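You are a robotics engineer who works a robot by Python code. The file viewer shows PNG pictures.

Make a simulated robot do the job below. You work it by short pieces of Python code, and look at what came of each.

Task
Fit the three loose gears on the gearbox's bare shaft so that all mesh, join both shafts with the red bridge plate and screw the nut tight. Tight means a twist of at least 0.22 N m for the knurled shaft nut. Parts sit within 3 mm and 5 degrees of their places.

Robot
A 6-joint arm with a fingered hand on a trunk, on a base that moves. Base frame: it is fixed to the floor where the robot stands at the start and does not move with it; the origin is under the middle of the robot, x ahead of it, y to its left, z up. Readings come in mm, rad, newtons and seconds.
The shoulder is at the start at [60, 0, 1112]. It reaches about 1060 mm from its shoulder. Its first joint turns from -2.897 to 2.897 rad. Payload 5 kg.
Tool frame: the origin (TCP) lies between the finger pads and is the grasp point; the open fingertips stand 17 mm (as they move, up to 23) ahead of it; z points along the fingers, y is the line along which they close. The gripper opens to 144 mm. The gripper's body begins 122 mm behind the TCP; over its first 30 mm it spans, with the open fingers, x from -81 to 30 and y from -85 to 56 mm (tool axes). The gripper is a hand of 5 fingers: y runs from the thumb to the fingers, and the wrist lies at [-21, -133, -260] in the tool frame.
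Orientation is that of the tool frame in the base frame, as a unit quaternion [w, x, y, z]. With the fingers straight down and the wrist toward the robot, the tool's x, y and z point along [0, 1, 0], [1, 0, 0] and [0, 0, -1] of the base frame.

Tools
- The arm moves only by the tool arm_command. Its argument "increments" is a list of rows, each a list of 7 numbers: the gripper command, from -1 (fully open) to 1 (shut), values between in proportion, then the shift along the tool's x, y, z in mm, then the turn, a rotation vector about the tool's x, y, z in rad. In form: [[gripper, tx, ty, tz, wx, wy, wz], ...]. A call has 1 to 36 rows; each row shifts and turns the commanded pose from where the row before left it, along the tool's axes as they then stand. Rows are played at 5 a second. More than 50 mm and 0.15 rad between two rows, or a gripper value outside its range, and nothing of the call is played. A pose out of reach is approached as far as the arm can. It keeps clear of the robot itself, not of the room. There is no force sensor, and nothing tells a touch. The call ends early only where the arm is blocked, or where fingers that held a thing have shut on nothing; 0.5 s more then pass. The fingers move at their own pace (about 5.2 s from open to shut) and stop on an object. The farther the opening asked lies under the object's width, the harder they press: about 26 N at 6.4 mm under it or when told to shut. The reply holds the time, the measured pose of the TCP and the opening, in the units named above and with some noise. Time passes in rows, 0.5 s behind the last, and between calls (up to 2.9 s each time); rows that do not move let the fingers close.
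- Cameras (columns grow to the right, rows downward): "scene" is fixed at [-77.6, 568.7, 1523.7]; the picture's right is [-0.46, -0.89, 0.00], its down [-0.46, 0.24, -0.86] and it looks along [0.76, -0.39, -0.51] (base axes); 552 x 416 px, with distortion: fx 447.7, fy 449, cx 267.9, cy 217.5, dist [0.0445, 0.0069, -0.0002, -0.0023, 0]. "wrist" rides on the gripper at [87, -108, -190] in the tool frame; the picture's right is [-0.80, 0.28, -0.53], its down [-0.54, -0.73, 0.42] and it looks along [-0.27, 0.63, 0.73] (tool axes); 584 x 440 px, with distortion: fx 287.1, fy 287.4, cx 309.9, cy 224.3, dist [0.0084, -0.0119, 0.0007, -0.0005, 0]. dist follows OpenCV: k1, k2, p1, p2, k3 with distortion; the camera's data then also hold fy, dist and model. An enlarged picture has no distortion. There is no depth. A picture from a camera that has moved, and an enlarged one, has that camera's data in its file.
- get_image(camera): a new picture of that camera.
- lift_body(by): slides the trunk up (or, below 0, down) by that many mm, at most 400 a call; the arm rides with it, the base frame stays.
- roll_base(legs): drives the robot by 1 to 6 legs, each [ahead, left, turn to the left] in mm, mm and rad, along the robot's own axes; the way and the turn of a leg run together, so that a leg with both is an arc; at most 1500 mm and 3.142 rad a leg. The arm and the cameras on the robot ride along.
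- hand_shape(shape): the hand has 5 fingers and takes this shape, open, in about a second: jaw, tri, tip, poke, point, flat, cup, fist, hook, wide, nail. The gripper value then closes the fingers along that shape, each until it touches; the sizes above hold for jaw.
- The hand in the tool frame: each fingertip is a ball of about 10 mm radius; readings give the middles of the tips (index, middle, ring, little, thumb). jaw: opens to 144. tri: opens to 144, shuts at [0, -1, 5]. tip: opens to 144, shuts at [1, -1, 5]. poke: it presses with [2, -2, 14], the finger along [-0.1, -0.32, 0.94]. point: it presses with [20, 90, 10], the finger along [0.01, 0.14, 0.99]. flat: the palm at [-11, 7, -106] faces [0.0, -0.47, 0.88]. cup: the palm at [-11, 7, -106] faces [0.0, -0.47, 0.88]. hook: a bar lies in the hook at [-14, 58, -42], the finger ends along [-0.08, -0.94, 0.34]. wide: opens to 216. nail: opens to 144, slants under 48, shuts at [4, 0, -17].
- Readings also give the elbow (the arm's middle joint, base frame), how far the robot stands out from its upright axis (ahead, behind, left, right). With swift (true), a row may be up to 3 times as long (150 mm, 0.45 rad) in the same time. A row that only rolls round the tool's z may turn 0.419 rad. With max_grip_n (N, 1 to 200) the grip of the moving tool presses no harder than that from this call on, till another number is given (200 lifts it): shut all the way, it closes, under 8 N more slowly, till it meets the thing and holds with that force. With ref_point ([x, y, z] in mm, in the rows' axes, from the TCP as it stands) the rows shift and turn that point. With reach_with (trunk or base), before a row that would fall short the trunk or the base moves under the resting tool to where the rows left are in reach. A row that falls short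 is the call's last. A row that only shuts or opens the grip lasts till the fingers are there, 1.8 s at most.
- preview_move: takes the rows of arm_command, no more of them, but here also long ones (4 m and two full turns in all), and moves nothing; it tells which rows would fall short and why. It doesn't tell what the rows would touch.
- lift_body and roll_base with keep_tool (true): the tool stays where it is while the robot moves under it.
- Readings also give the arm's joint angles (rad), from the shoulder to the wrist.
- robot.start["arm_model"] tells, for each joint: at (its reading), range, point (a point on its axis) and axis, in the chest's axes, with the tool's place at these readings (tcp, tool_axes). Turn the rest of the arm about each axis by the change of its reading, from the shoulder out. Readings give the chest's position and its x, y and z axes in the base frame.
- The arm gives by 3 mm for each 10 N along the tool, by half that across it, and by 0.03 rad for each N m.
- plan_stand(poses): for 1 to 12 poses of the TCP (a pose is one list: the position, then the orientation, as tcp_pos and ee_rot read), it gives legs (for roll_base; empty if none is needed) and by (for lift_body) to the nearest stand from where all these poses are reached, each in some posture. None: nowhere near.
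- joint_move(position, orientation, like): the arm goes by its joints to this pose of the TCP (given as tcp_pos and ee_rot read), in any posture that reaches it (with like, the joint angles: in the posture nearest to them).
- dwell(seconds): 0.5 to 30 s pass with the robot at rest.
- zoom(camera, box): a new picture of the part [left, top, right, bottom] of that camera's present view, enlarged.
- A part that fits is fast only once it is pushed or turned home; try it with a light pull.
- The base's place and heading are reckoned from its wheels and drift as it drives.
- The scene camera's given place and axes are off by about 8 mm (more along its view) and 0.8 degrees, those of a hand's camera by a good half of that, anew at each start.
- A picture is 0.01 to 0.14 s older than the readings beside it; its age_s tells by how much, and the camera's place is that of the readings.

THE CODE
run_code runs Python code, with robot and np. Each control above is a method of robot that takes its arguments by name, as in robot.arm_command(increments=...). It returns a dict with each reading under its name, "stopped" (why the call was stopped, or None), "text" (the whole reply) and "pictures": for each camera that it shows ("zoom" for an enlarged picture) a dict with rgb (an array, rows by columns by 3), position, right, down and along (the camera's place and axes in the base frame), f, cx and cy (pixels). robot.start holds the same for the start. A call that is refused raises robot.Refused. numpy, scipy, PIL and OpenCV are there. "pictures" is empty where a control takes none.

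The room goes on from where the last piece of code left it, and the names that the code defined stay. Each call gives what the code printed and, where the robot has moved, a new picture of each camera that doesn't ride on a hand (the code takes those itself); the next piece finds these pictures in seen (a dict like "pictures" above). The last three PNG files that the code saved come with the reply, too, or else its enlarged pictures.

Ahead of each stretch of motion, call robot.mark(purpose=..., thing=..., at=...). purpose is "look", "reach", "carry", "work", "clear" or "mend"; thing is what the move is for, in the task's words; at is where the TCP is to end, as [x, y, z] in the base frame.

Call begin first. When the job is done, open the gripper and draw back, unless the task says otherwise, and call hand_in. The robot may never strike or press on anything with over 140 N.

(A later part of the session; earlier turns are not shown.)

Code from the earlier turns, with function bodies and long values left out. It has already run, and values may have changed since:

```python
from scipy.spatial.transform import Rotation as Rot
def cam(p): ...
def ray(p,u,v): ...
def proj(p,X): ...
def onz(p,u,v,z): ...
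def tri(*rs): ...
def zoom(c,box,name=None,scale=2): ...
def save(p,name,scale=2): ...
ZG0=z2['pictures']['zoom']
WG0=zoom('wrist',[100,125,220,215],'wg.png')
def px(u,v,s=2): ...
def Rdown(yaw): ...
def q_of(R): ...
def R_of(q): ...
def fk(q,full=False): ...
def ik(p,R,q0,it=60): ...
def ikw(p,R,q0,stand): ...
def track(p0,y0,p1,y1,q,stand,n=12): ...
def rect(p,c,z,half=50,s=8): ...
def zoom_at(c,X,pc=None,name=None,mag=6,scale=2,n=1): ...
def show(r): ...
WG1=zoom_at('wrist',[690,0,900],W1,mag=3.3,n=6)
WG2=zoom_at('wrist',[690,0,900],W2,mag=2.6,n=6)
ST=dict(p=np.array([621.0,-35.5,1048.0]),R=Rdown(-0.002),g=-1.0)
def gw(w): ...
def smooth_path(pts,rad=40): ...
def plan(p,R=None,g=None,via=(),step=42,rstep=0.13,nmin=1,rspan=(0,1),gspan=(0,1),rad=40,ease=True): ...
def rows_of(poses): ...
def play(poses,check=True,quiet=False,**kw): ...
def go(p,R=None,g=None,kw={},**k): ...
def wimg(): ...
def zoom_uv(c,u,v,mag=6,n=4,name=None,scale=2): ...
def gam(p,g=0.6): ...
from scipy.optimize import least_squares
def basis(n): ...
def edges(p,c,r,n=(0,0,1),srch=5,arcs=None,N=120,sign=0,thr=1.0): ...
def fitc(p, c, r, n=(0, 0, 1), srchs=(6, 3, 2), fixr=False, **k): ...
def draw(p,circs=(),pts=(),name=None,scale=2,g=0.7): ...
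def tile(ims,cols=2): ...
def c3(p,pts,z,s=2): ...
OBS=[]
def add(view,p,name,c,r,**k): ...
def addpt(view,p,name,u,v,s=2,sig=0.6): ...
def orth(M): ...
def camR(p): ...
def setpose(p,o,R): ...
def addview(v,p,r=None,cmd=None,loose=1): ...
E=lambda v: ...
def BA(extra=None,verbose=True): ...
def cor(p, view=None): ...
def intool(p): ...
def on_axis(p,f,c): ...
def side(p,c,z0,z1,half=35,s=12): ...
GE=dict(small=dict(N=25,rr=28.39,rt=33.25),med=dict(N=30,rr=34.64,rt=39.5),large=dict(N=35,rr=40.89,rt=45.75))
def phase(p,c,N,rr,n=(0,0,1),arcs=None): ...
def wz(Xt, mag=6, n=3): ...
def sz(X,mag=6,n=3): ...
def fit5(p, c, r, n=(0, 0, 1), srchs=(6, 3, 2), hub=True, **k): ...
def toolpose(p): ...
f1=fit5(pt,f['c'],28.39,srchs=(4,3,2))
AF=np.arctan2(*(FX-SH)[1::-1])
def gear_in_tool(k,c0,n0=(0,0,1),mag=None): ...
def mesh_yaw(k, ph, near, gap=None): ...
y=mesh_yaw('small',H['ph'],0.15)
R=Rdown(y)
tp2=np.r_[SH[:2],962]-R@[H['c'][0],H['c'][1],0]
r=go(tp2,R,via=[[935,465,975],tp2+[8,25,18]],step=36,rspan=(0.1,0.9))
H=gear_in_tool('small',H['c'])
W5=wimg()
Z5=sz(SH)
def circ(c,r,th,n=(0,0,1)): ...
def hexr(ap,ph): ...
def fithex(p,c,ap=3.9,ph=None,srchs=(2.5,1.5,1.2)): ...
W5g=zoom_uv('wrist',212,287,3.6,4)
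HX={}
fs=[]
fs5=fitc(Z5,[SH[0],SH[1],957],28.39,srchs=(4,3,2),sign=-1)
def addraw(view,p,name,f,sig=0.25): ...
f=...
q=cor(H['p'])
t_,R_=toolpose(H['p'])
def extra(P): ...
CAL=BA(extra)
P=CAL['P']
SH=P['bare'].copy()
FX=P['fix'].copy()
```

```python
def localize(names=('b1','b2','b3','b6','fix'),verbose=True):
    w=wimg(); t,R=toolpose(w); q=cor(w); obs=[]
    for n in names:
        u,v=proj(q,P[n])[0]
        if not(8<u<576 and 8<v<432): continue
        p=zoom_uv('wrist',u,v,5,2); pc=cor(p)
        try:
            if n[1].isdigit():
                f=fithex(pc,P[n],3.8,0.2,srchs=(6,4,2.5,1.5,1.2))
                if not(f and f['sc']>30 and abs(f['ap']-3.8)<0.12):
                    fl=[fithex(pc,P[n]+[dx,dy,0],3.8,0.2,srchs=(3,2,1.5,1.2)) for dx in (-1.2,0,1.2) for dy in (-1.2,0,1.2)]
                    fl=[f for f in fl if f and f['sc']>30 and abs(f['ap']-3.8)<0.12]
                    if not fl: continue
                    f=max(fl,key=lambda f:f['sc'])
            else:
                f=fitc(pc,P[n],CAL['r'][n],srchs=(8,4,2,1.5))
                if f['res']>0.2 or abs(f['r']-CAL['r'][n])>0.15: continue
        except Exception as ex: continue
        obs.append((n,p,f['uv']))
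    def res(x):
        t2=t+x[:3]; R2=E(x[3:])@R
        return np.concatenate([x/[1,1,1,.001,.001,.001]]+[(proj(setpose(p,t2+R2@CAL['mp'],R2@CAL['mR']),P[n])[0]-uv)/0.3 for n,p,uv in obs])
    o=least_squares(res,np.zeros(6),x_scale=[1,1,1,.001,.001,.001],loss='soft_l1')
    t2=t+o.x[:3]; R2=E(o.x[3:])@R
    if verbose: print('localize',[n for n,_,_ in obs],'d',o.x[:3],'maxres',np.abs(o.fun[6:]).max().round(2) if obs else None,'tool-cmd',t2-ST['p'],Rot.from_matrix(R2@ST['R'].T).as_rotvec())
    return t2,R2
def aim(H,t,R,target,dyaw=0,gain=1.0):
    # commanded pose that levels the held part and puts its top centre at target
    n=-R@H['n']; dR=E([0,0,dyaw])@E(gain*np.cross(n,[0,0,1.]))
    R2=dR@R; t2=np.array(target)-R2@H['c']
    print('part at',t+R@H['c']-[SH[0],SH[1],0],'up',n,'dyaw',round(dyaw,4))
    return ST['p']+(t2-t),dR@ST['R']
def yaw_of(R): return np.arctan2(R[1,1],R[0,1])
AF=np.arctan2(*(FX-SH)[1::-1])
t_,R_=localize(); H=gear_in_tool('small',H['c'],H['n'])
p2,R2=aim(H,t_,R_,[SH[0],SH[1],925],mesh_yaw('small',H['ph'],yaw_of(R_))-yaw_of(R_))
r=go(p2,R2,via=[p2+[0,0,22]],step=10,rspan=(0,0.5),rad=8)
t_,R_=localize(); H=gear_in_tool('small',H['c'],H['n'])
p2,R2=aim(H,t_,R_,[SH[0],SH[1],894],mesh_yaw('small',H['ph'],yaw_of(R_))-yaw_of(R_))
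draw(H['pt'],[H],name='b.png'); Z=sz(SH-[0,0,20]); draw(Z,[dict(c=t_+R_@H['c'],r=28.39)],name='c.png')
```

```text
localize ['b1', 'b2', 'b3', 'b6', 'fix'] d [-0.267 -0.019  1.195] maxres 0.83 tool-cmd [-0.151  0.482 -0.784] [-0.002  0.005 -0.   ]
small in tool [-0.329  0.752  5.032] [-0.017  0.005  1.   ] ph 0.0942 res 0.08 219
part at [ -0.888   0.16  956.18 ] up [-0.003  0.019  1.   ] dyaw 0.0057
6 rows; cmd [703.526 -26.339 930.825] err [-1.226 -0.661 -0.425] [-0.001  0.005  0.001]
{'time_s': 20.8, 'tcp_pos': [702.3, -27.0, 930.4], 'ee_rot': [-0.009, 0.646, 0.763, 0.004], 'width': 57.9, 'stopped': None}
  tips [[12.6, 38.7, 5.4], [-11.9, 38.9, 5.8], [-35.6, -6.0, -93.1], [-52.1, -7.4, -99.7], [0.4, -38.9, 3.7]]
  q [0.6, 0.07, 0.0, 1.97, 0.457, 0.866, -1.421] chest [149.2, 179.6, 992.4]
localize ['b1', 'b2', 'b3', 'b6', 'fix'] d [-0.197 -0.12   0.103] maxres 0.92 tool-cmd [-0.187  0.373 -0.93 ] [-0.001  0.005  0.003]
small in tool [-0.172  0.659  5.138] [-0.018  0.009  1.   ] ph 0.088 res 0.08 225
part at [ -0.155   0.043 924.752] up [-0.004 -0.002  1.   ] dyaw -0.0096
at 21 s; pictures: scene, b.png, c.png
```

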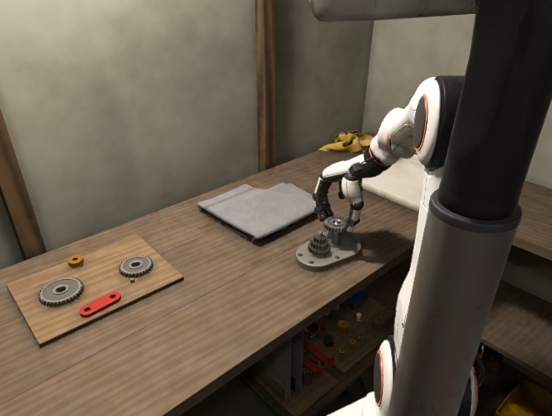

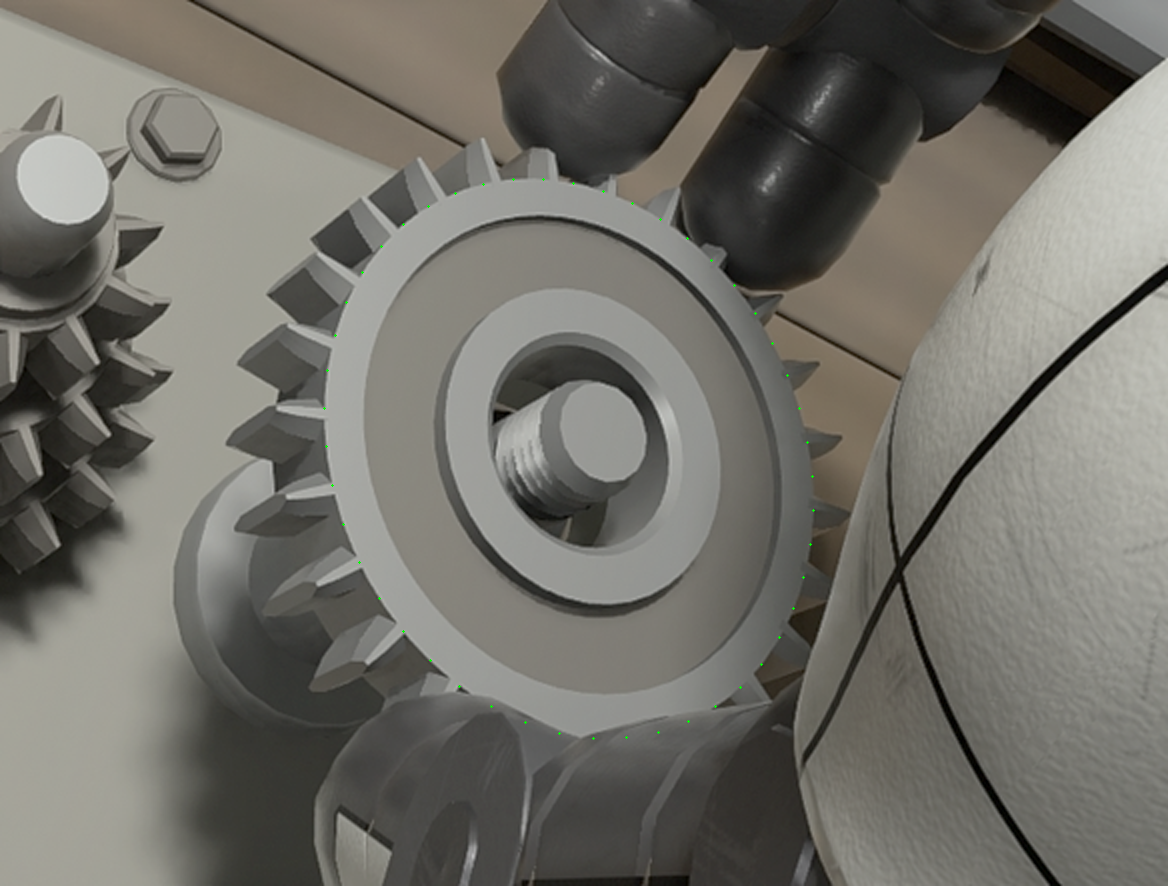

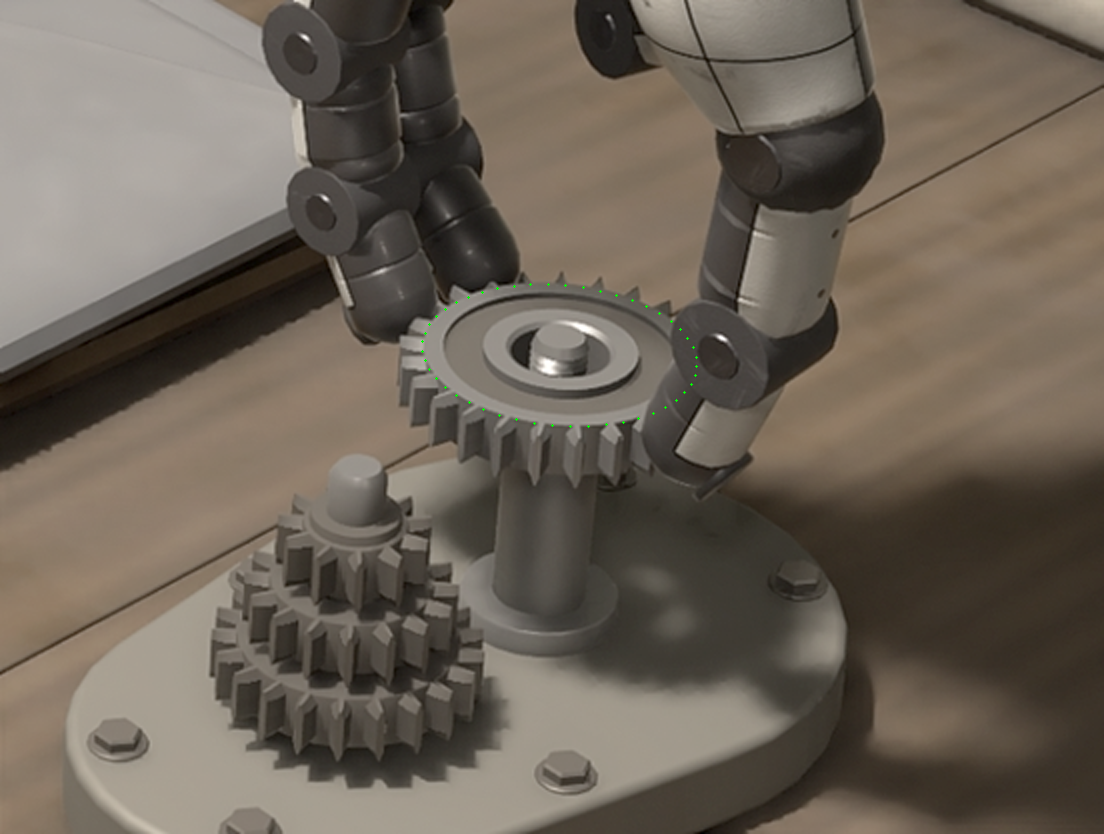

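```python
p2,R2=aim(H,t_,R_,[SH[0],SH[1],877.8],-0.008)
r=go(p2,R2,step=5,rspan=(0,0.2))
t_,R_=localize(); H=gear_in_tool('small',H['c'],H['n']); aim(H,t_,R_,SH)
draw(H['pt'],[H],name='b.png'); Z=sz(SH-[0,0,30]); draw(Z,[dict(c=np.r_[SH[:2],878],r=28.39)],name='c.png')
```

```text
part at [ -0.155   0.043 924.752] up [-0.004 -0.002  1.   ] dyaw -0.008
12 rows; cmd [703.701 -26.368 883.876] err [ 0.099  0.068 42.324] [ 0.001 -0.004  0.001]
{'time_s': 21.7, 'tcp_pos': [703.8, -26.3, 926.2], 'ee_rot': [-0.007, 0.649, 0.76, 0.006], 'width': 50.1, 'stopped': 'stopped in row 3: the held thing left the tool; the commanded pose is now the measured one'}
  tips [[11.7, 37.2, 6.4], [-11.8, 37.9, 6.8], [-34.9, -9.4, -79.2], [-52.3, -10.4, -87.8], [0.3, -36.1, 4.4]]
  q [0.6, 0.072, 0.0, 1.983, 0.475, 0.843, -1.421] chest [149.2, 179.7, 992.4]
STOPPED time_s: 21.7
tcp_pos: [703.8, -26.3, 926.2]
ee_rot: [-0.007, 0.649, 0.76, 0.006]
width: 50.1
shape: tri
fingertips: [[11.7, 37.2, 6.4], [-11.8, 37.9, 6.8], [-34.9, -9.4, -79.2], [-52.3, -10.4, -87.8], [0.3, -36.1, 4.4]]
joint angles: [0.6, 0.072, 0.0, 1.983, 0.475, 0.843, -1.421]
elbow: [260.0, 141.3, 1342.1]
joints allow a turn about the tool's z of: [0.349, -1.396]
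trunk travel left (down, up): [-401.0, 189.0]
robot x, y, heading: [150.1, 178.9, -0.003]
stands out: [648.0, 319.0, 319.0, 319.0]
chest position: [149.2, 179.7, 992.4]
chest axes: [[1.0, -0.002, -0.0007], [0.002, 1.0, 0.0002], [0.0007, -0.0002, 1.0]]
stopped in row 3: the held thing left the tool; the commanded pose is now the measured one
localize ['b1', 'b2', 'b3', 'b6', 'fix'] d [ 0.178 -0.436 -0.367] maxres 0.83 tool-cmd [ 0.631  0.207 41.268] [ 0.001 -0.003  0.003]
small in tool [ 1.517 -2.138 -1.629] [-0.002 -0.03   1.   ] ph 0.0314 res 0.77 102
part at [ -2.143   0.944 926.802] up [ 0.033 -0.011  0.999] dyaw 0
at 22 s; pictures: scene, b.png, c.png
```

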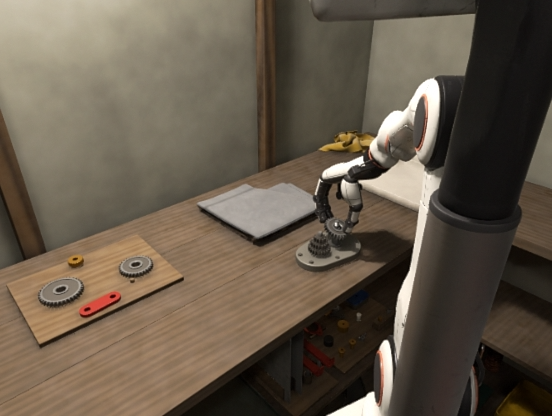

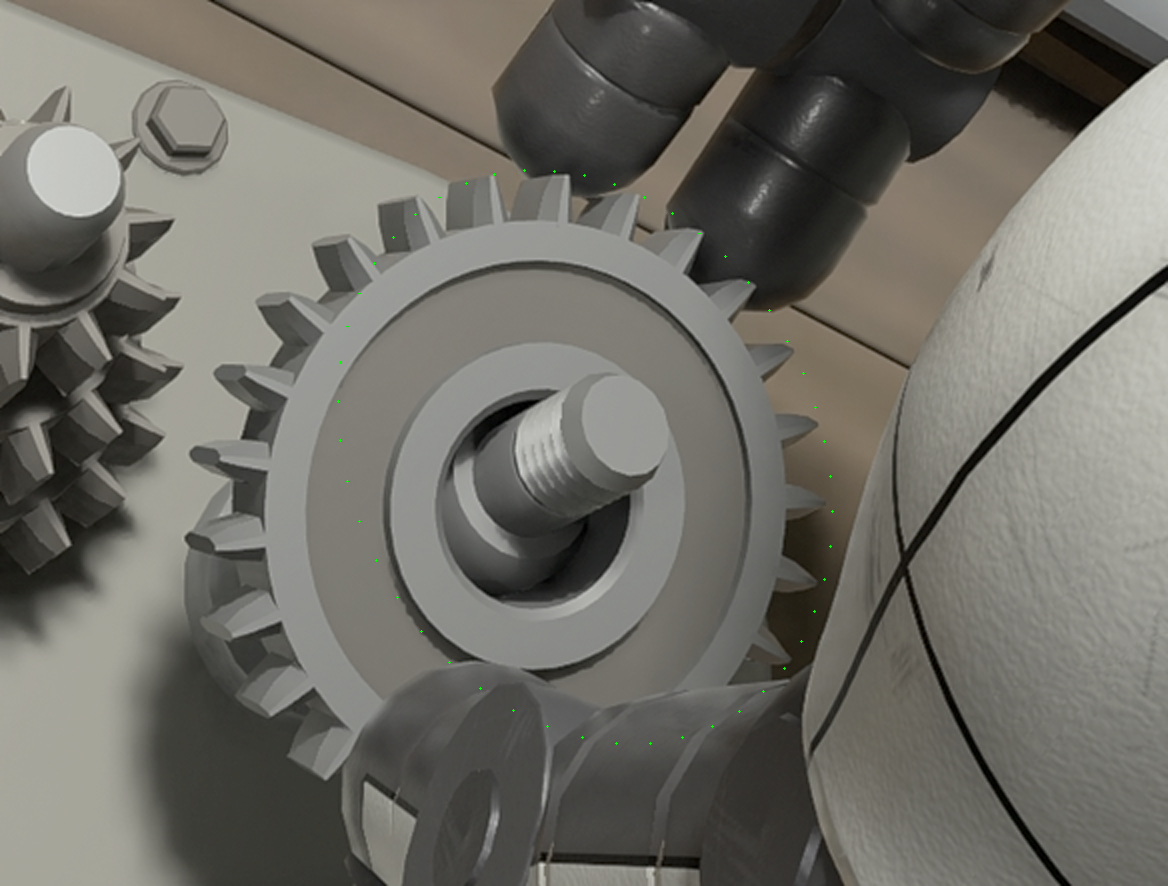

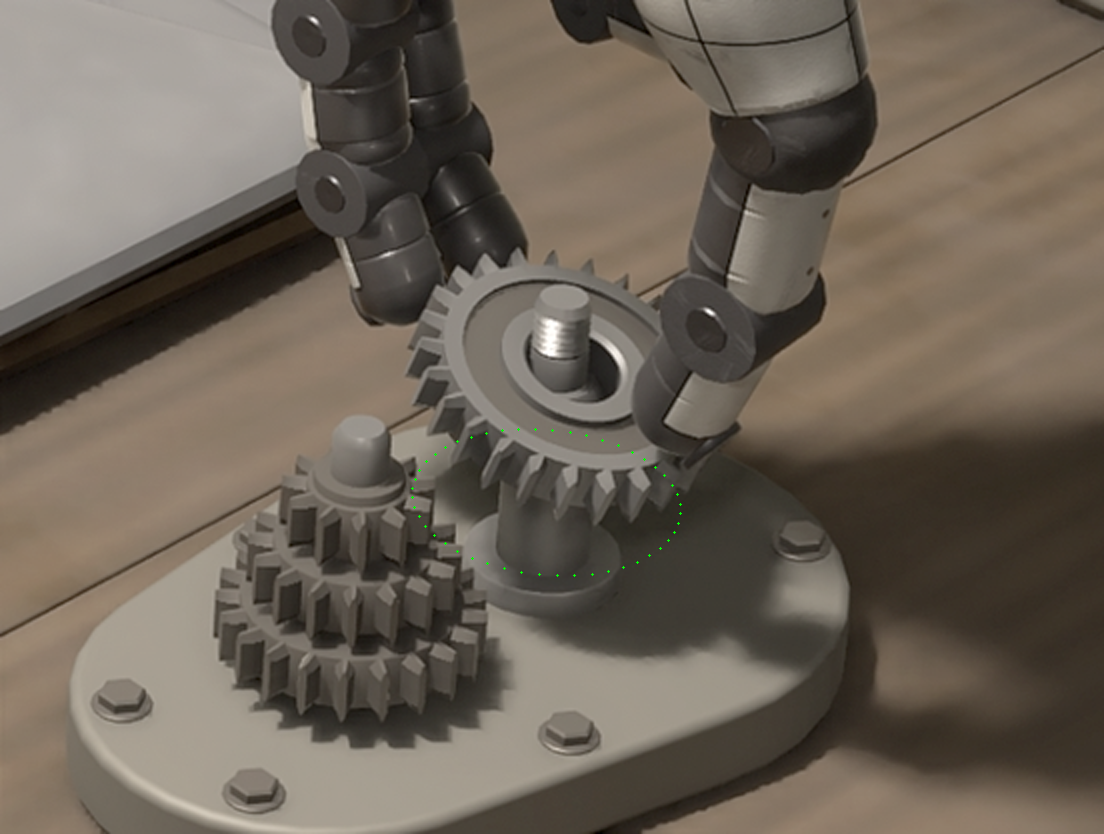

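```python
OFFP=np.array([-0.17,0.4,-0.85]); OFFR=np.array([-0.0015,0.005,0.001])
def resync(t,R): ST['p']=t-OFFP; ST['R']=E(-OFFR)@R
resync(t_,R_)
pw=setpose(H['p'],t_+R_@CAL['mp'],R_@CAL['mR'])
c0,e=tri(ray(pw,*px(530,508)),ray(Z,*px(570,368))); print(c0,e)
def pose_from_pts(views,c0,n0,r):
    def f(x):
        n=np.array([x[3],x[4],1.]); n/=np.linalg.norm(n); out=[]
        for p,pts in views:
            for u,v in pts:
                o,d=ray(p,*px(u,v)); X=o+d*((x[:3]-o)@n)/(d@n); out.append(np.linalg.norm(X-x[:3])-r)
        return out
    o=least_squares(f,[*c0,*n0]); n=np.array([o.x[3],o.x[4],1.]); return o.x[:3],n/np.linalg.norm(n),np.abs(o.fun).max()
c1,n1,e=pose_from_pts([(pw,[(265,510),(540,220),(785,480),(334,322),(735,322),(330,700),(755,625)]),(Z,[(445,330),(525,265),(600,471),(505,432),(630,290)])],c0,[-0.4,0],28.39); print(c1,n1,e)
F=fit5(pw,c1,28.39,n1,srchs=(3,2)); print(F['c']-[SH[0],SH[1],0],F['n'],F['res'],np.degrees(np.arccos(F['n'][2])))
ph=phase(pw,F['c'],25,28.39,F['n']); T=circ(F['c'],33.25,ph+np.arange(25)*2*np.pi/25,F['n'])-[SH[0],SH[1],0]; print(ph,T[[0,1,2,5,6,7,8,12,13,14,23,24]])
for k in (0,1,4): print(t_+R_@r['fingertips'][k]-[SH[0],SH[1],0])
draw(Z,[F],list(T+[SH[0],SH[1],0]),name='a.png')
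```

```text
[699.312 -26.105 913.845] [0.40761261567761575, 0.407612615677597]
[699.896 -26.897 914.152] [-0.356 -0.088  0.93 ] 0.6686206235226813
[ -4.163  -0.842 913.918] [-0.335 -0.077  0.939] 0.09301383183579909 20.13086534466193
0.0984365698124802 [[ 27.009   1.507 925.247]
 [ 25.264   9.657 925.292]
 [ 21.67   17.147 924.622]
 [  2.542  31.333 918.952]
 [ -5.278  32.308 916.238]
 [-13.028  31.2   913.378]
 [-20.221  28.078 910.552]
 [-35.475   0.971 902.88 ]
 [-34.704  -7.318 902.475]
 [-32.013 -15.2   902.79 ]
 [ 24.636 -14.714 923.069]
 [ 26.795  -6.79  924.49 ]]
[ 35.049  17.383 918.92 ]
[ 39.468  -5.698 918.095]
[-35.504  -5.542 920.786]
at 22 s; pictures: a.png
```

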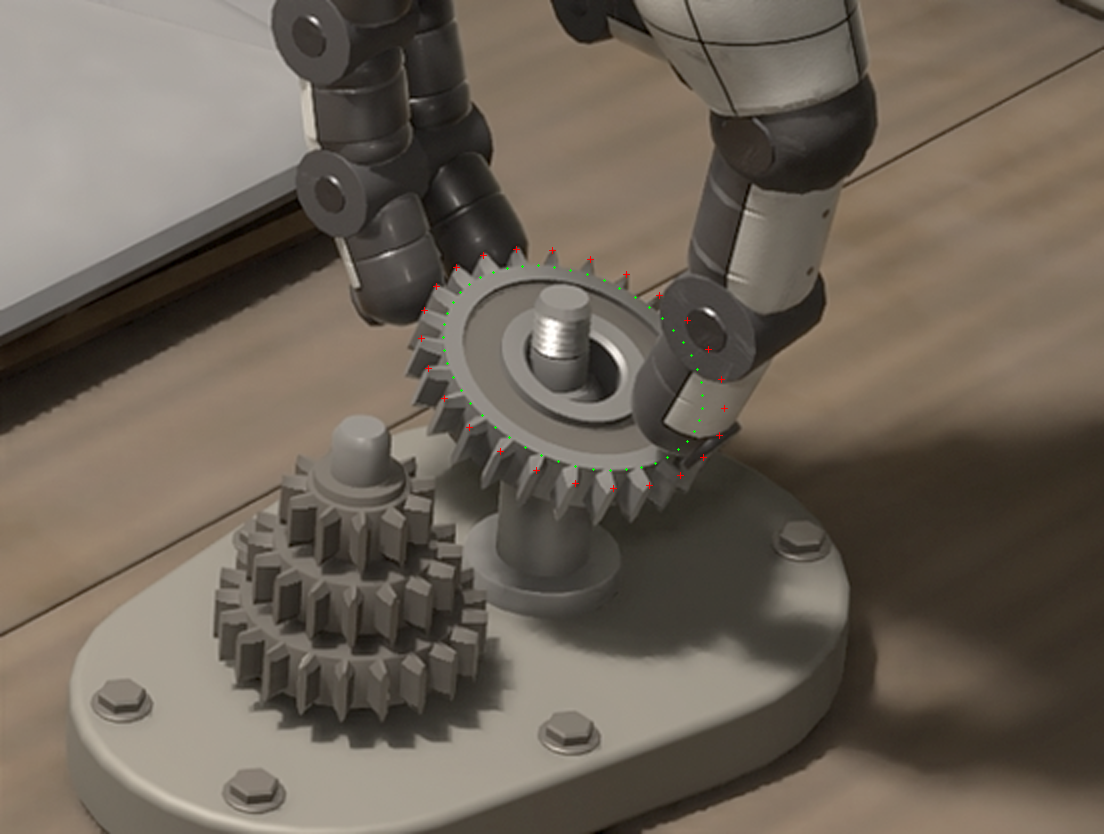

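```python
robot.mark(purpose='mend',thing='small gear',at=ST['p'].tolist())
r=play([(ST['p'],ST['R'],gw(82))])
Z=sz(SH-[0,0,30]); draw(Z,[dict(c=np.r_[SH[:2],878],r=28.39)],name='c.png')
t_,R_=localize()
p=wz(R_.T@(np.r_[SH[:2],895]-t_),3); pw=setpose(p,t_+R_@CAL['mp'],R_@CAL['mR']); draw(pw,[dict(c=np.r_[SH[:2],878],r=28.39)],name='b.png')
```

```text
1 rows; cmd [704.502 -26.561 925.994] err [-1.202  0.661  0.506] [-0.002  0.005 -0.001]
{'time_s': 22.6, 'tcp_pos': [703.3, -25.9, 926.5], 'ee_rot': [-0.007, 0.649, 0.76, 0.005], 'width': 82.0, 'stopped': None}
  tips [[11.7, 51.3, 6.6], [-12.7, 50.3, 5.1], [-35.5, -9.6, -78.7], [-52.3, -10.4, -87.8], [-0.2, -51.9, 3.8]]
  q [0.599, 0.072, 0.0, 1.981, 0.471, 0.845, -1.417] chest [149.0, 179.7, 992.4]
localize ['b1', 'b2', 'b3', 'b6', 'fix'] d [ 0.019 -0.395 -0.43 ] maxres 0.96 tool-cmd [-0.751  0.775 -0.69 ] [-0.001  0.007  0.001]
at 23 s; pictures: scene, c.png, b.png
```

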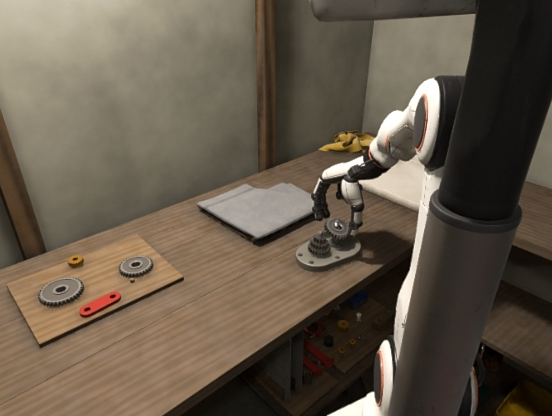

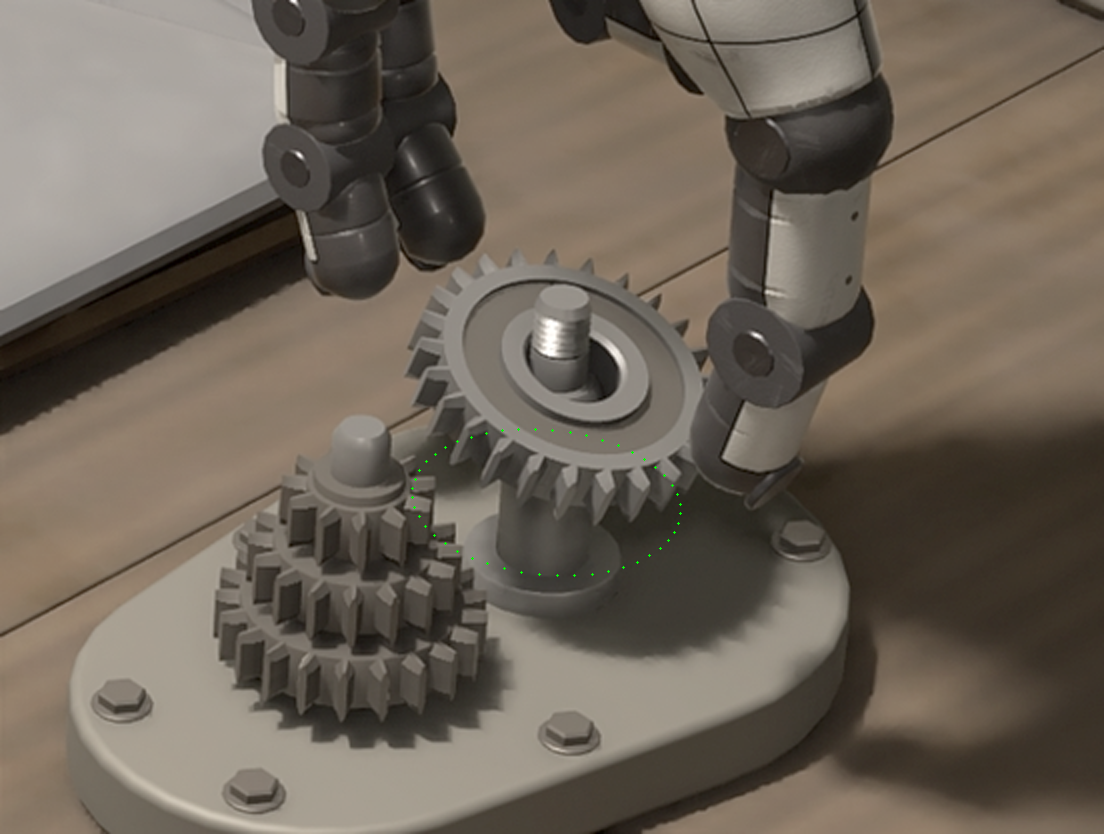

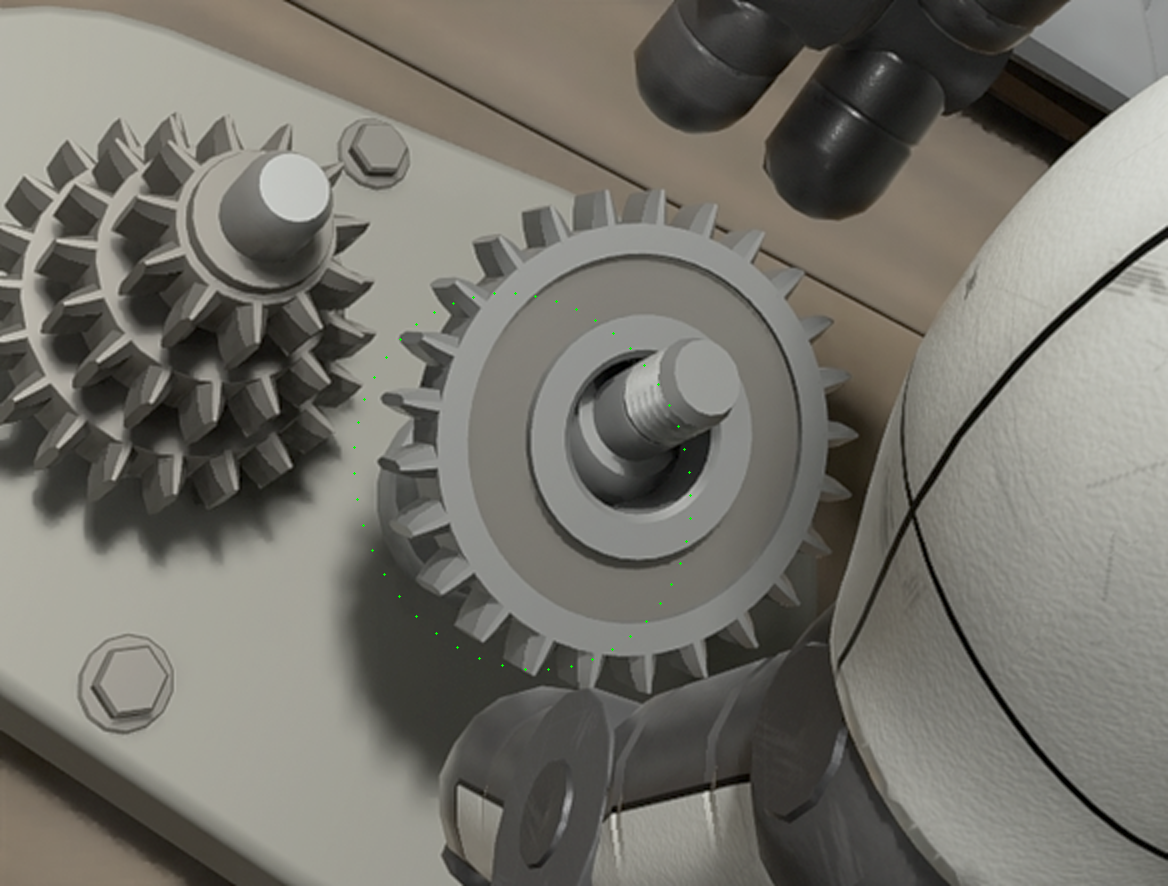

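```python
F=fit5(pw,F['c'],28.39,F['n'],srchs=(4,3,2)); print(F['c']-[SH[0],SH[1],0],F['n'])
ph=phase(pw,F['c'],25,28.39,F['n']); a,b,n=basis(F['n']); ty=a*np.cos(ph)+b*np.sin(ph); tz=-n; Rg=np.stack([np.cross(ty,tz),ty,tz],1)
tg_=F['c']-Rg@[0,0.8,-1.8]
robot.mark(purpose='mend',thing='small gear',at=tg_.tolist())
pc=tg_-[-0.5,0.6,-0.7]; Rc=E(-OFFR)@Rg
ps=plan(pc,Rc,step=6,rstep=0.09)
r=play(ps)
H=gear_in_tool('small',[0,0.8,-1.8]); draw(H['pt'],[H],name='b.png'); save(gam(sz(SH-[0,0,20])),'c.png')
```

```text
[ -4.185  -0.691 914.102] [-0.333 -0.07   0.94 ]
7 rows; cmd [700.294 -27.195 912.84 ] err [-0.094 -0.205 -1.14 ] [-0.008  0.004 -0.004]
{'time_s': 24.3, 'tcp_pos': [700.2, -27.4, 911.7], 'ee_rot': [0.103, 0.669, 0.723, 0.139], 'width': 82.1, 'stopped': None}
  tips [[11.7, 51.3, 6.6], [-12.7, 50.3, 5.1], [-35.5, -9.6, -78.7], [-52.3, -10.4, -87.8], [-0.2, -51.9, 3.8]]
  q [0.733, 0.002, 0.0, 2.269, 1.269, 0.791, -2.159] chest [148.9, 179.7, 992.4]
small in tool [ 0.232  0.726 -1.997] [0.006 0.001 1.   ] ph 0.0524 res 0.1 217
at 24 s; pictures: scene, b.png, c.png
```

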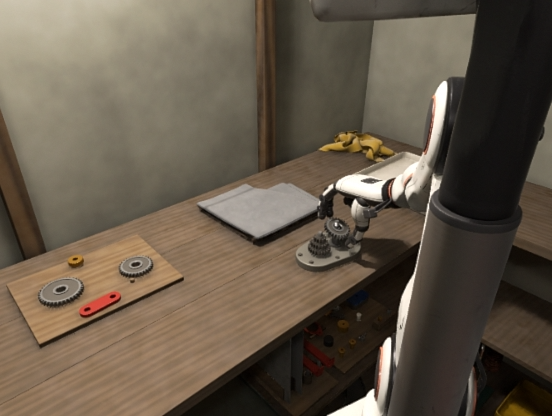

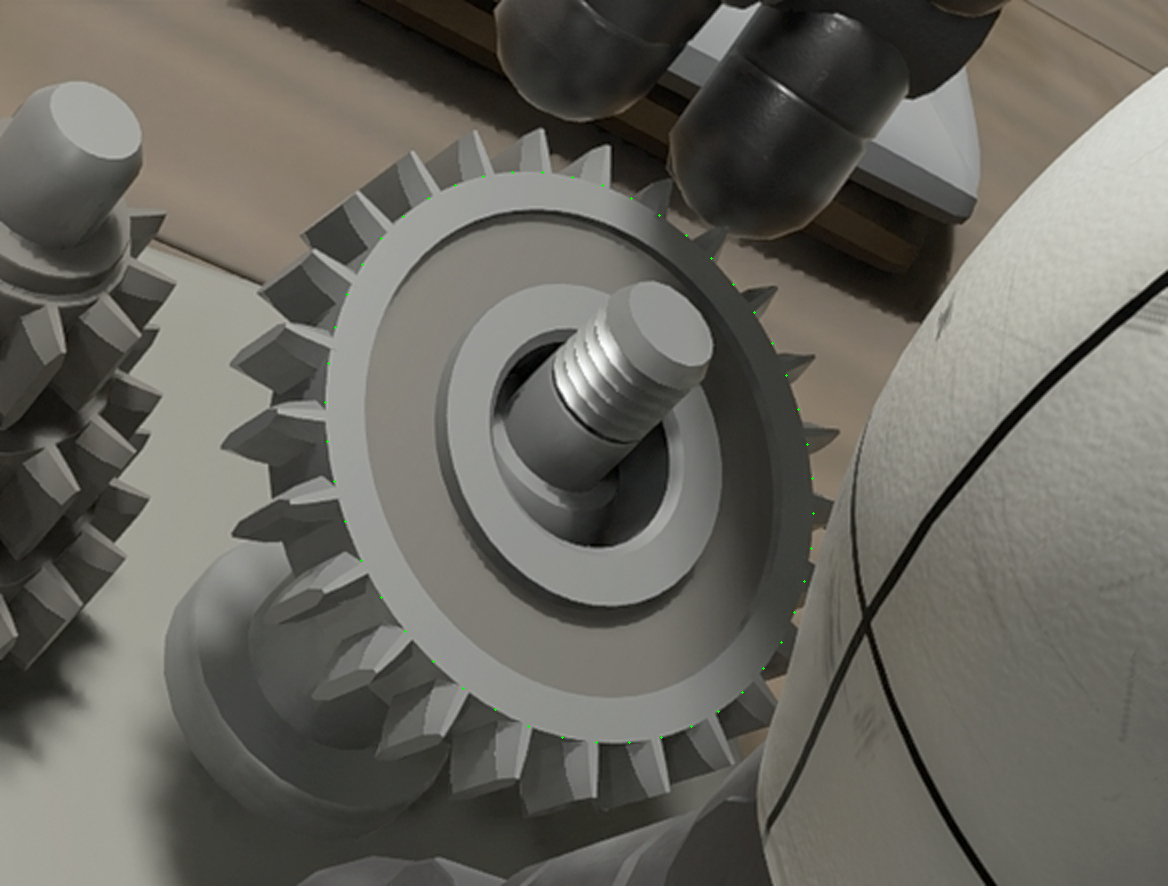

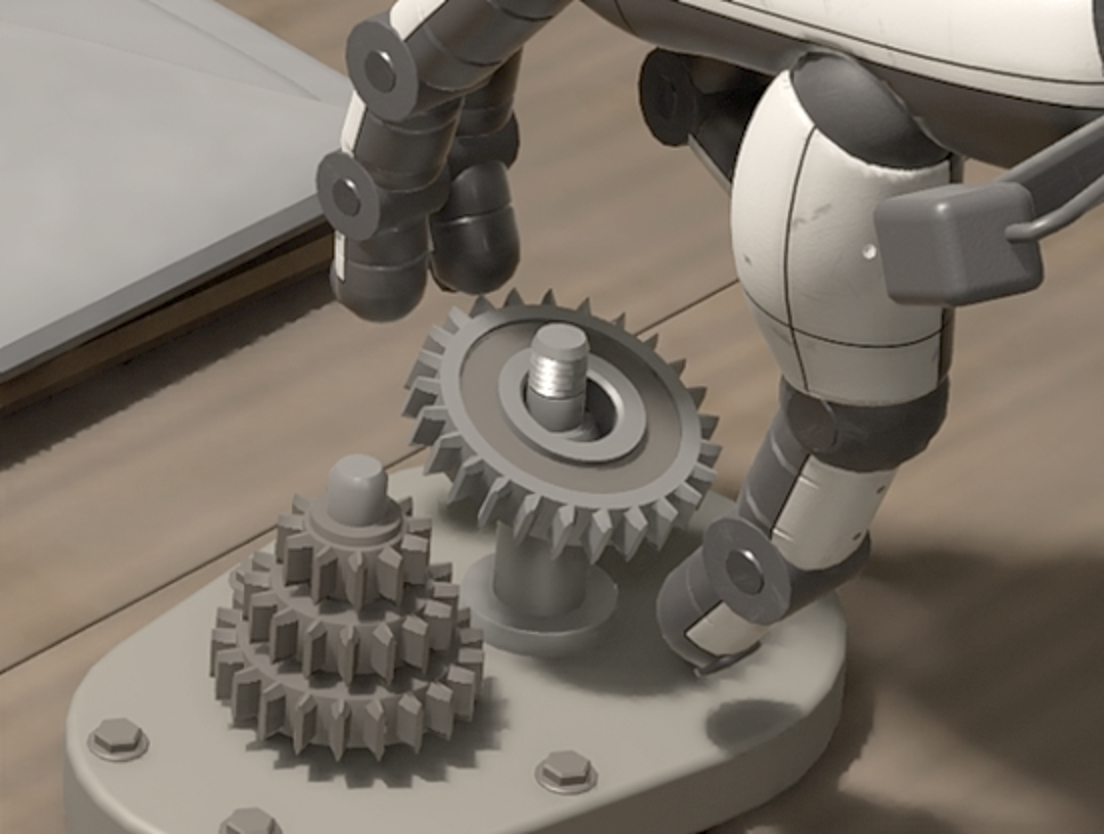

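```python
r=play([(ST['p'],ST['R'],gw(52)),(ST['p'],ST['R'],gw(52))],max_grip_n=14)
H=gear_in_tool('small',H['c'])
y=mesh_yaw('small',H['ph'],0.13); R=Rdown(y)
tt=np.r_[SH[:2],922.5]-R@H['c']
robot.mark(purpose='mend',thing='small gear',at=tt.tolist())
r=go(tt-OFFP,E(-OFFR)@R,step=3,rstep=0.08)
t_,R_=localize(); H=gear_in_tool('small',H['c'],H['n'])
p2,R2=aim(H,t_,R_,[SH[0],SH[1],894],mesh_yaw('small',H['ph'],yaw_of(R_))-yaw_of(R_))
draw(H['pt'],[H],name='b.png'); Z=sz(SH-[0,0,20]); draw(Z,[dict(c=t_+R_@H['c'],r=28.39)],name='c.png')
```

```text
2 rows; cmd [700.294 -27.195 912.84 ] err [ 0.106 -0.005 -1.24 ] [-0.008  0.006 -0.004]
{'time_s': 25.8, 'tcp_pos': [700.4, -27.2, 911.6], 'ee_rot': [0.102, 0.669, 0.723, 0.138], 'width': 59.1, 'stopped': None}
  tips [[13.4, 40.1, 6.4], [-10.8, 40.3, 6.4], [-34.9, -9.5, -89.0], [-51.9, -8.6, -96.5], [0.0, -40.2, 4.1]]
  q [0.731, 0.002, 0.0, 2.267, 1.264, 0.791, -2.155] chest [148.9, 179.7, 992.4]
small in tool [ 0.134  0.562 -2.012] [ 0.008 -0.007  1.   ] ph 0.0565 res 0.09 215
7 rows; cmd [703.76  -26.579 921.338] err [-0.86  -0.121  0.362] [-0.003  0.001 -0.001]
{'time_s': 27.7, 'tcp_pos': [702.9, -26.7, 921.7], 'ee_rot': [0.002, 0.662, 0.75, 0.001], 'width': 58.3, 'stopped': None}
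  tips [[13.4, 40.1, 6.4], [-13.1, 40.2, 5.8], [-34.4, -6.0, -92.9], [-52.0, -7.6, -100.1], [0.0, -40.2, 4.1]]
  q [0.588, 0.056, 0.0, 2.014, 0.487, 0.782, -1.382] chest [149.1, 179.7, 992.4]
localize ['b1', 'b2', 'b3', 'b6', 'fix'] d [-0.043  0.093  0.649] maxres 0.72 tool-cmd [-0.219  0.353 -0.806] [-0.001  0.001  0.003]
small in tool [-0.025  0.492 -1.579] [ 0.007 -0.006  1.   ] ph 0.0649 res 0.08 226
part at [ -0.105  -0.212 922.112] up [ 0.003 -0.006  1.   ] dyaw 0.0069
at 28 s; pictures: scene, b.png, c.png
```

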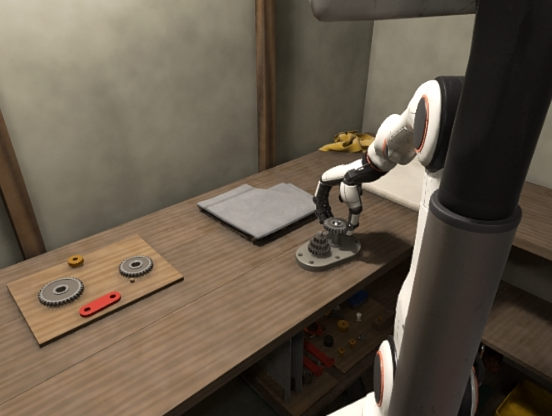

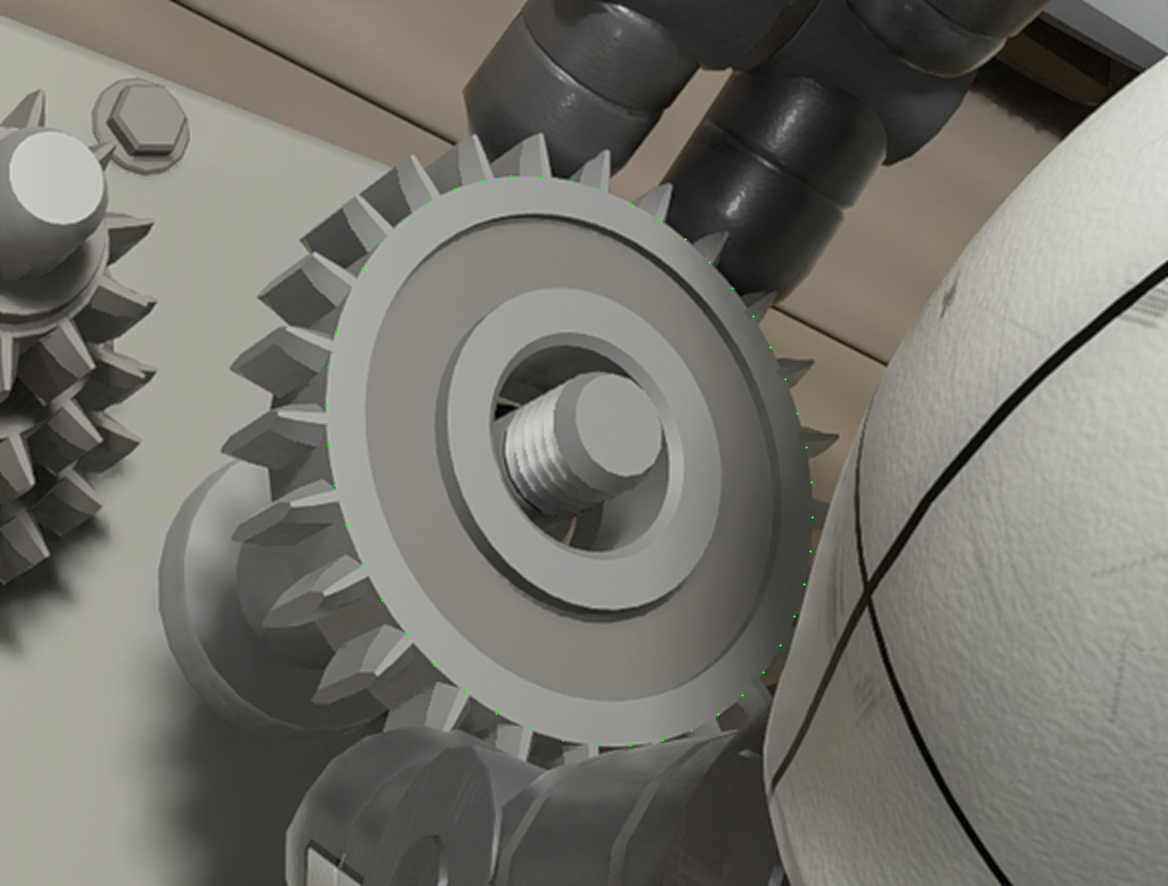

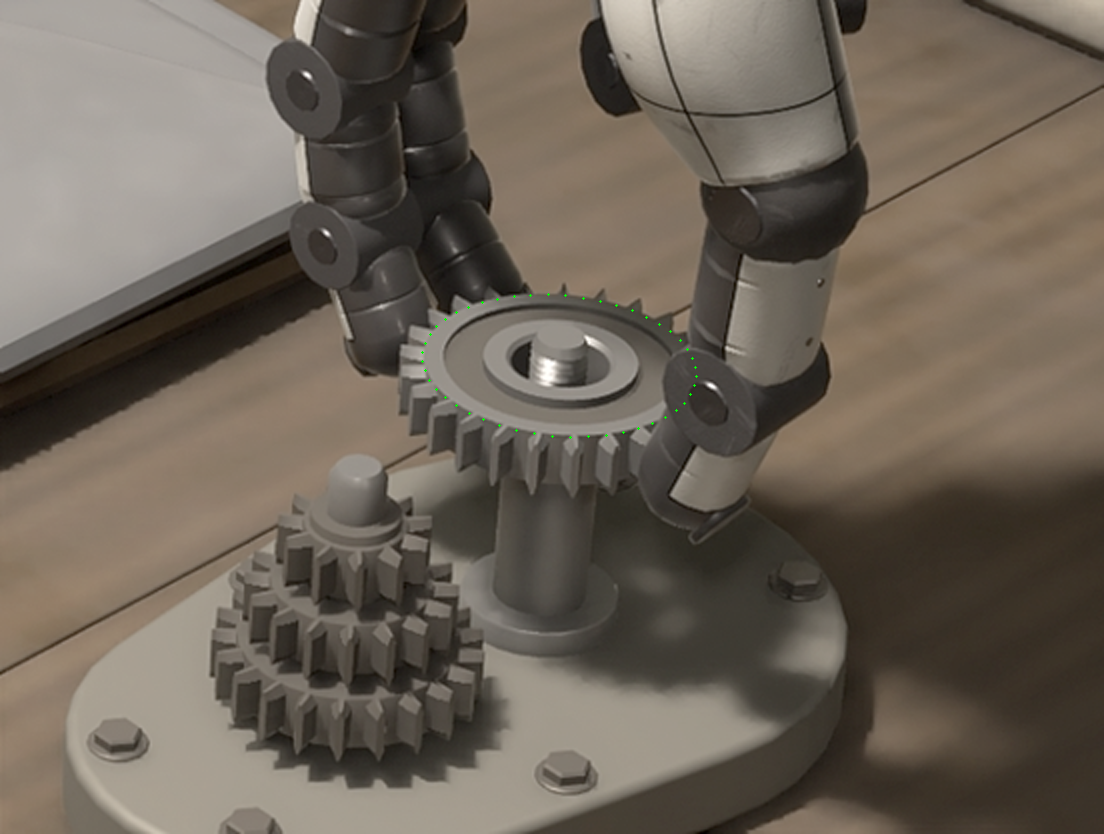

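```python
p2,R2=aim(H,t_,R_,[SH[0],SH[1],878.3],0.005,gain=0.7)
robot.mark(purpose='carry',thing='small gear',at=p2.tolist())
r=go(p2,R2,step=5,rspan=(0,0.2))
t_,R_=localize(); H=gear_in_tool('small',H['c'],H['n']); aim(H,t_,R_,SH)
draw(H['pt'],[H],name='b.png'); Z=sz(SH-[0,0,30]); draw(Z,[dict(c=np.r_[SH[:2],878],r=28.39)],name='c.png')
```

```text
part at [ -0.105  -0.212 922.112] up [ 0.003 -0.006  1.   ] dyaw 0.005
12 rows; cmd [703.868 -26.376 877.525] err [ 0.032 -0.924  0.775] [ 0.002  0.003 -0.006]
{'time_s': 30.4, 'tcp_pos': [703.9, -27.3, 878.3], 'ee_rot': [0.002, 0.662, 0.75, 0.001], 'width': 58.3, 'stopped': None}
  tips [[13.4, 40.1, 6.4], [-13.1, 40.2, 5.8], [-34.4, -6.0, -92.9], [-52.0, -7.6, -100.1], [0.0, -40.2, 4.1]]
  q [0.588, 0.112, 0.0, 2.065, 0.611, 0.688, -1.478] chest [149.2, 179.7, 992.4]
localize ['b1', 'b2', 'b3', 'fix'] d [-0.368  0.373  0.014] maxres 11.24 tool-cmd [-0.407  0.144  0.084] [ 0.003 -0.004 -0.005]
small in tool [-0.039  0.521 -1.558] [ 0.004 -0.005  1.   ] ph 0.0628 res 0.12 195
part at [ -0.166  -0.23  879.173] up [-0.006 -0.004  1.   ] dyaw 0
at 30 s; pictures: scene, b.png, c.png
```

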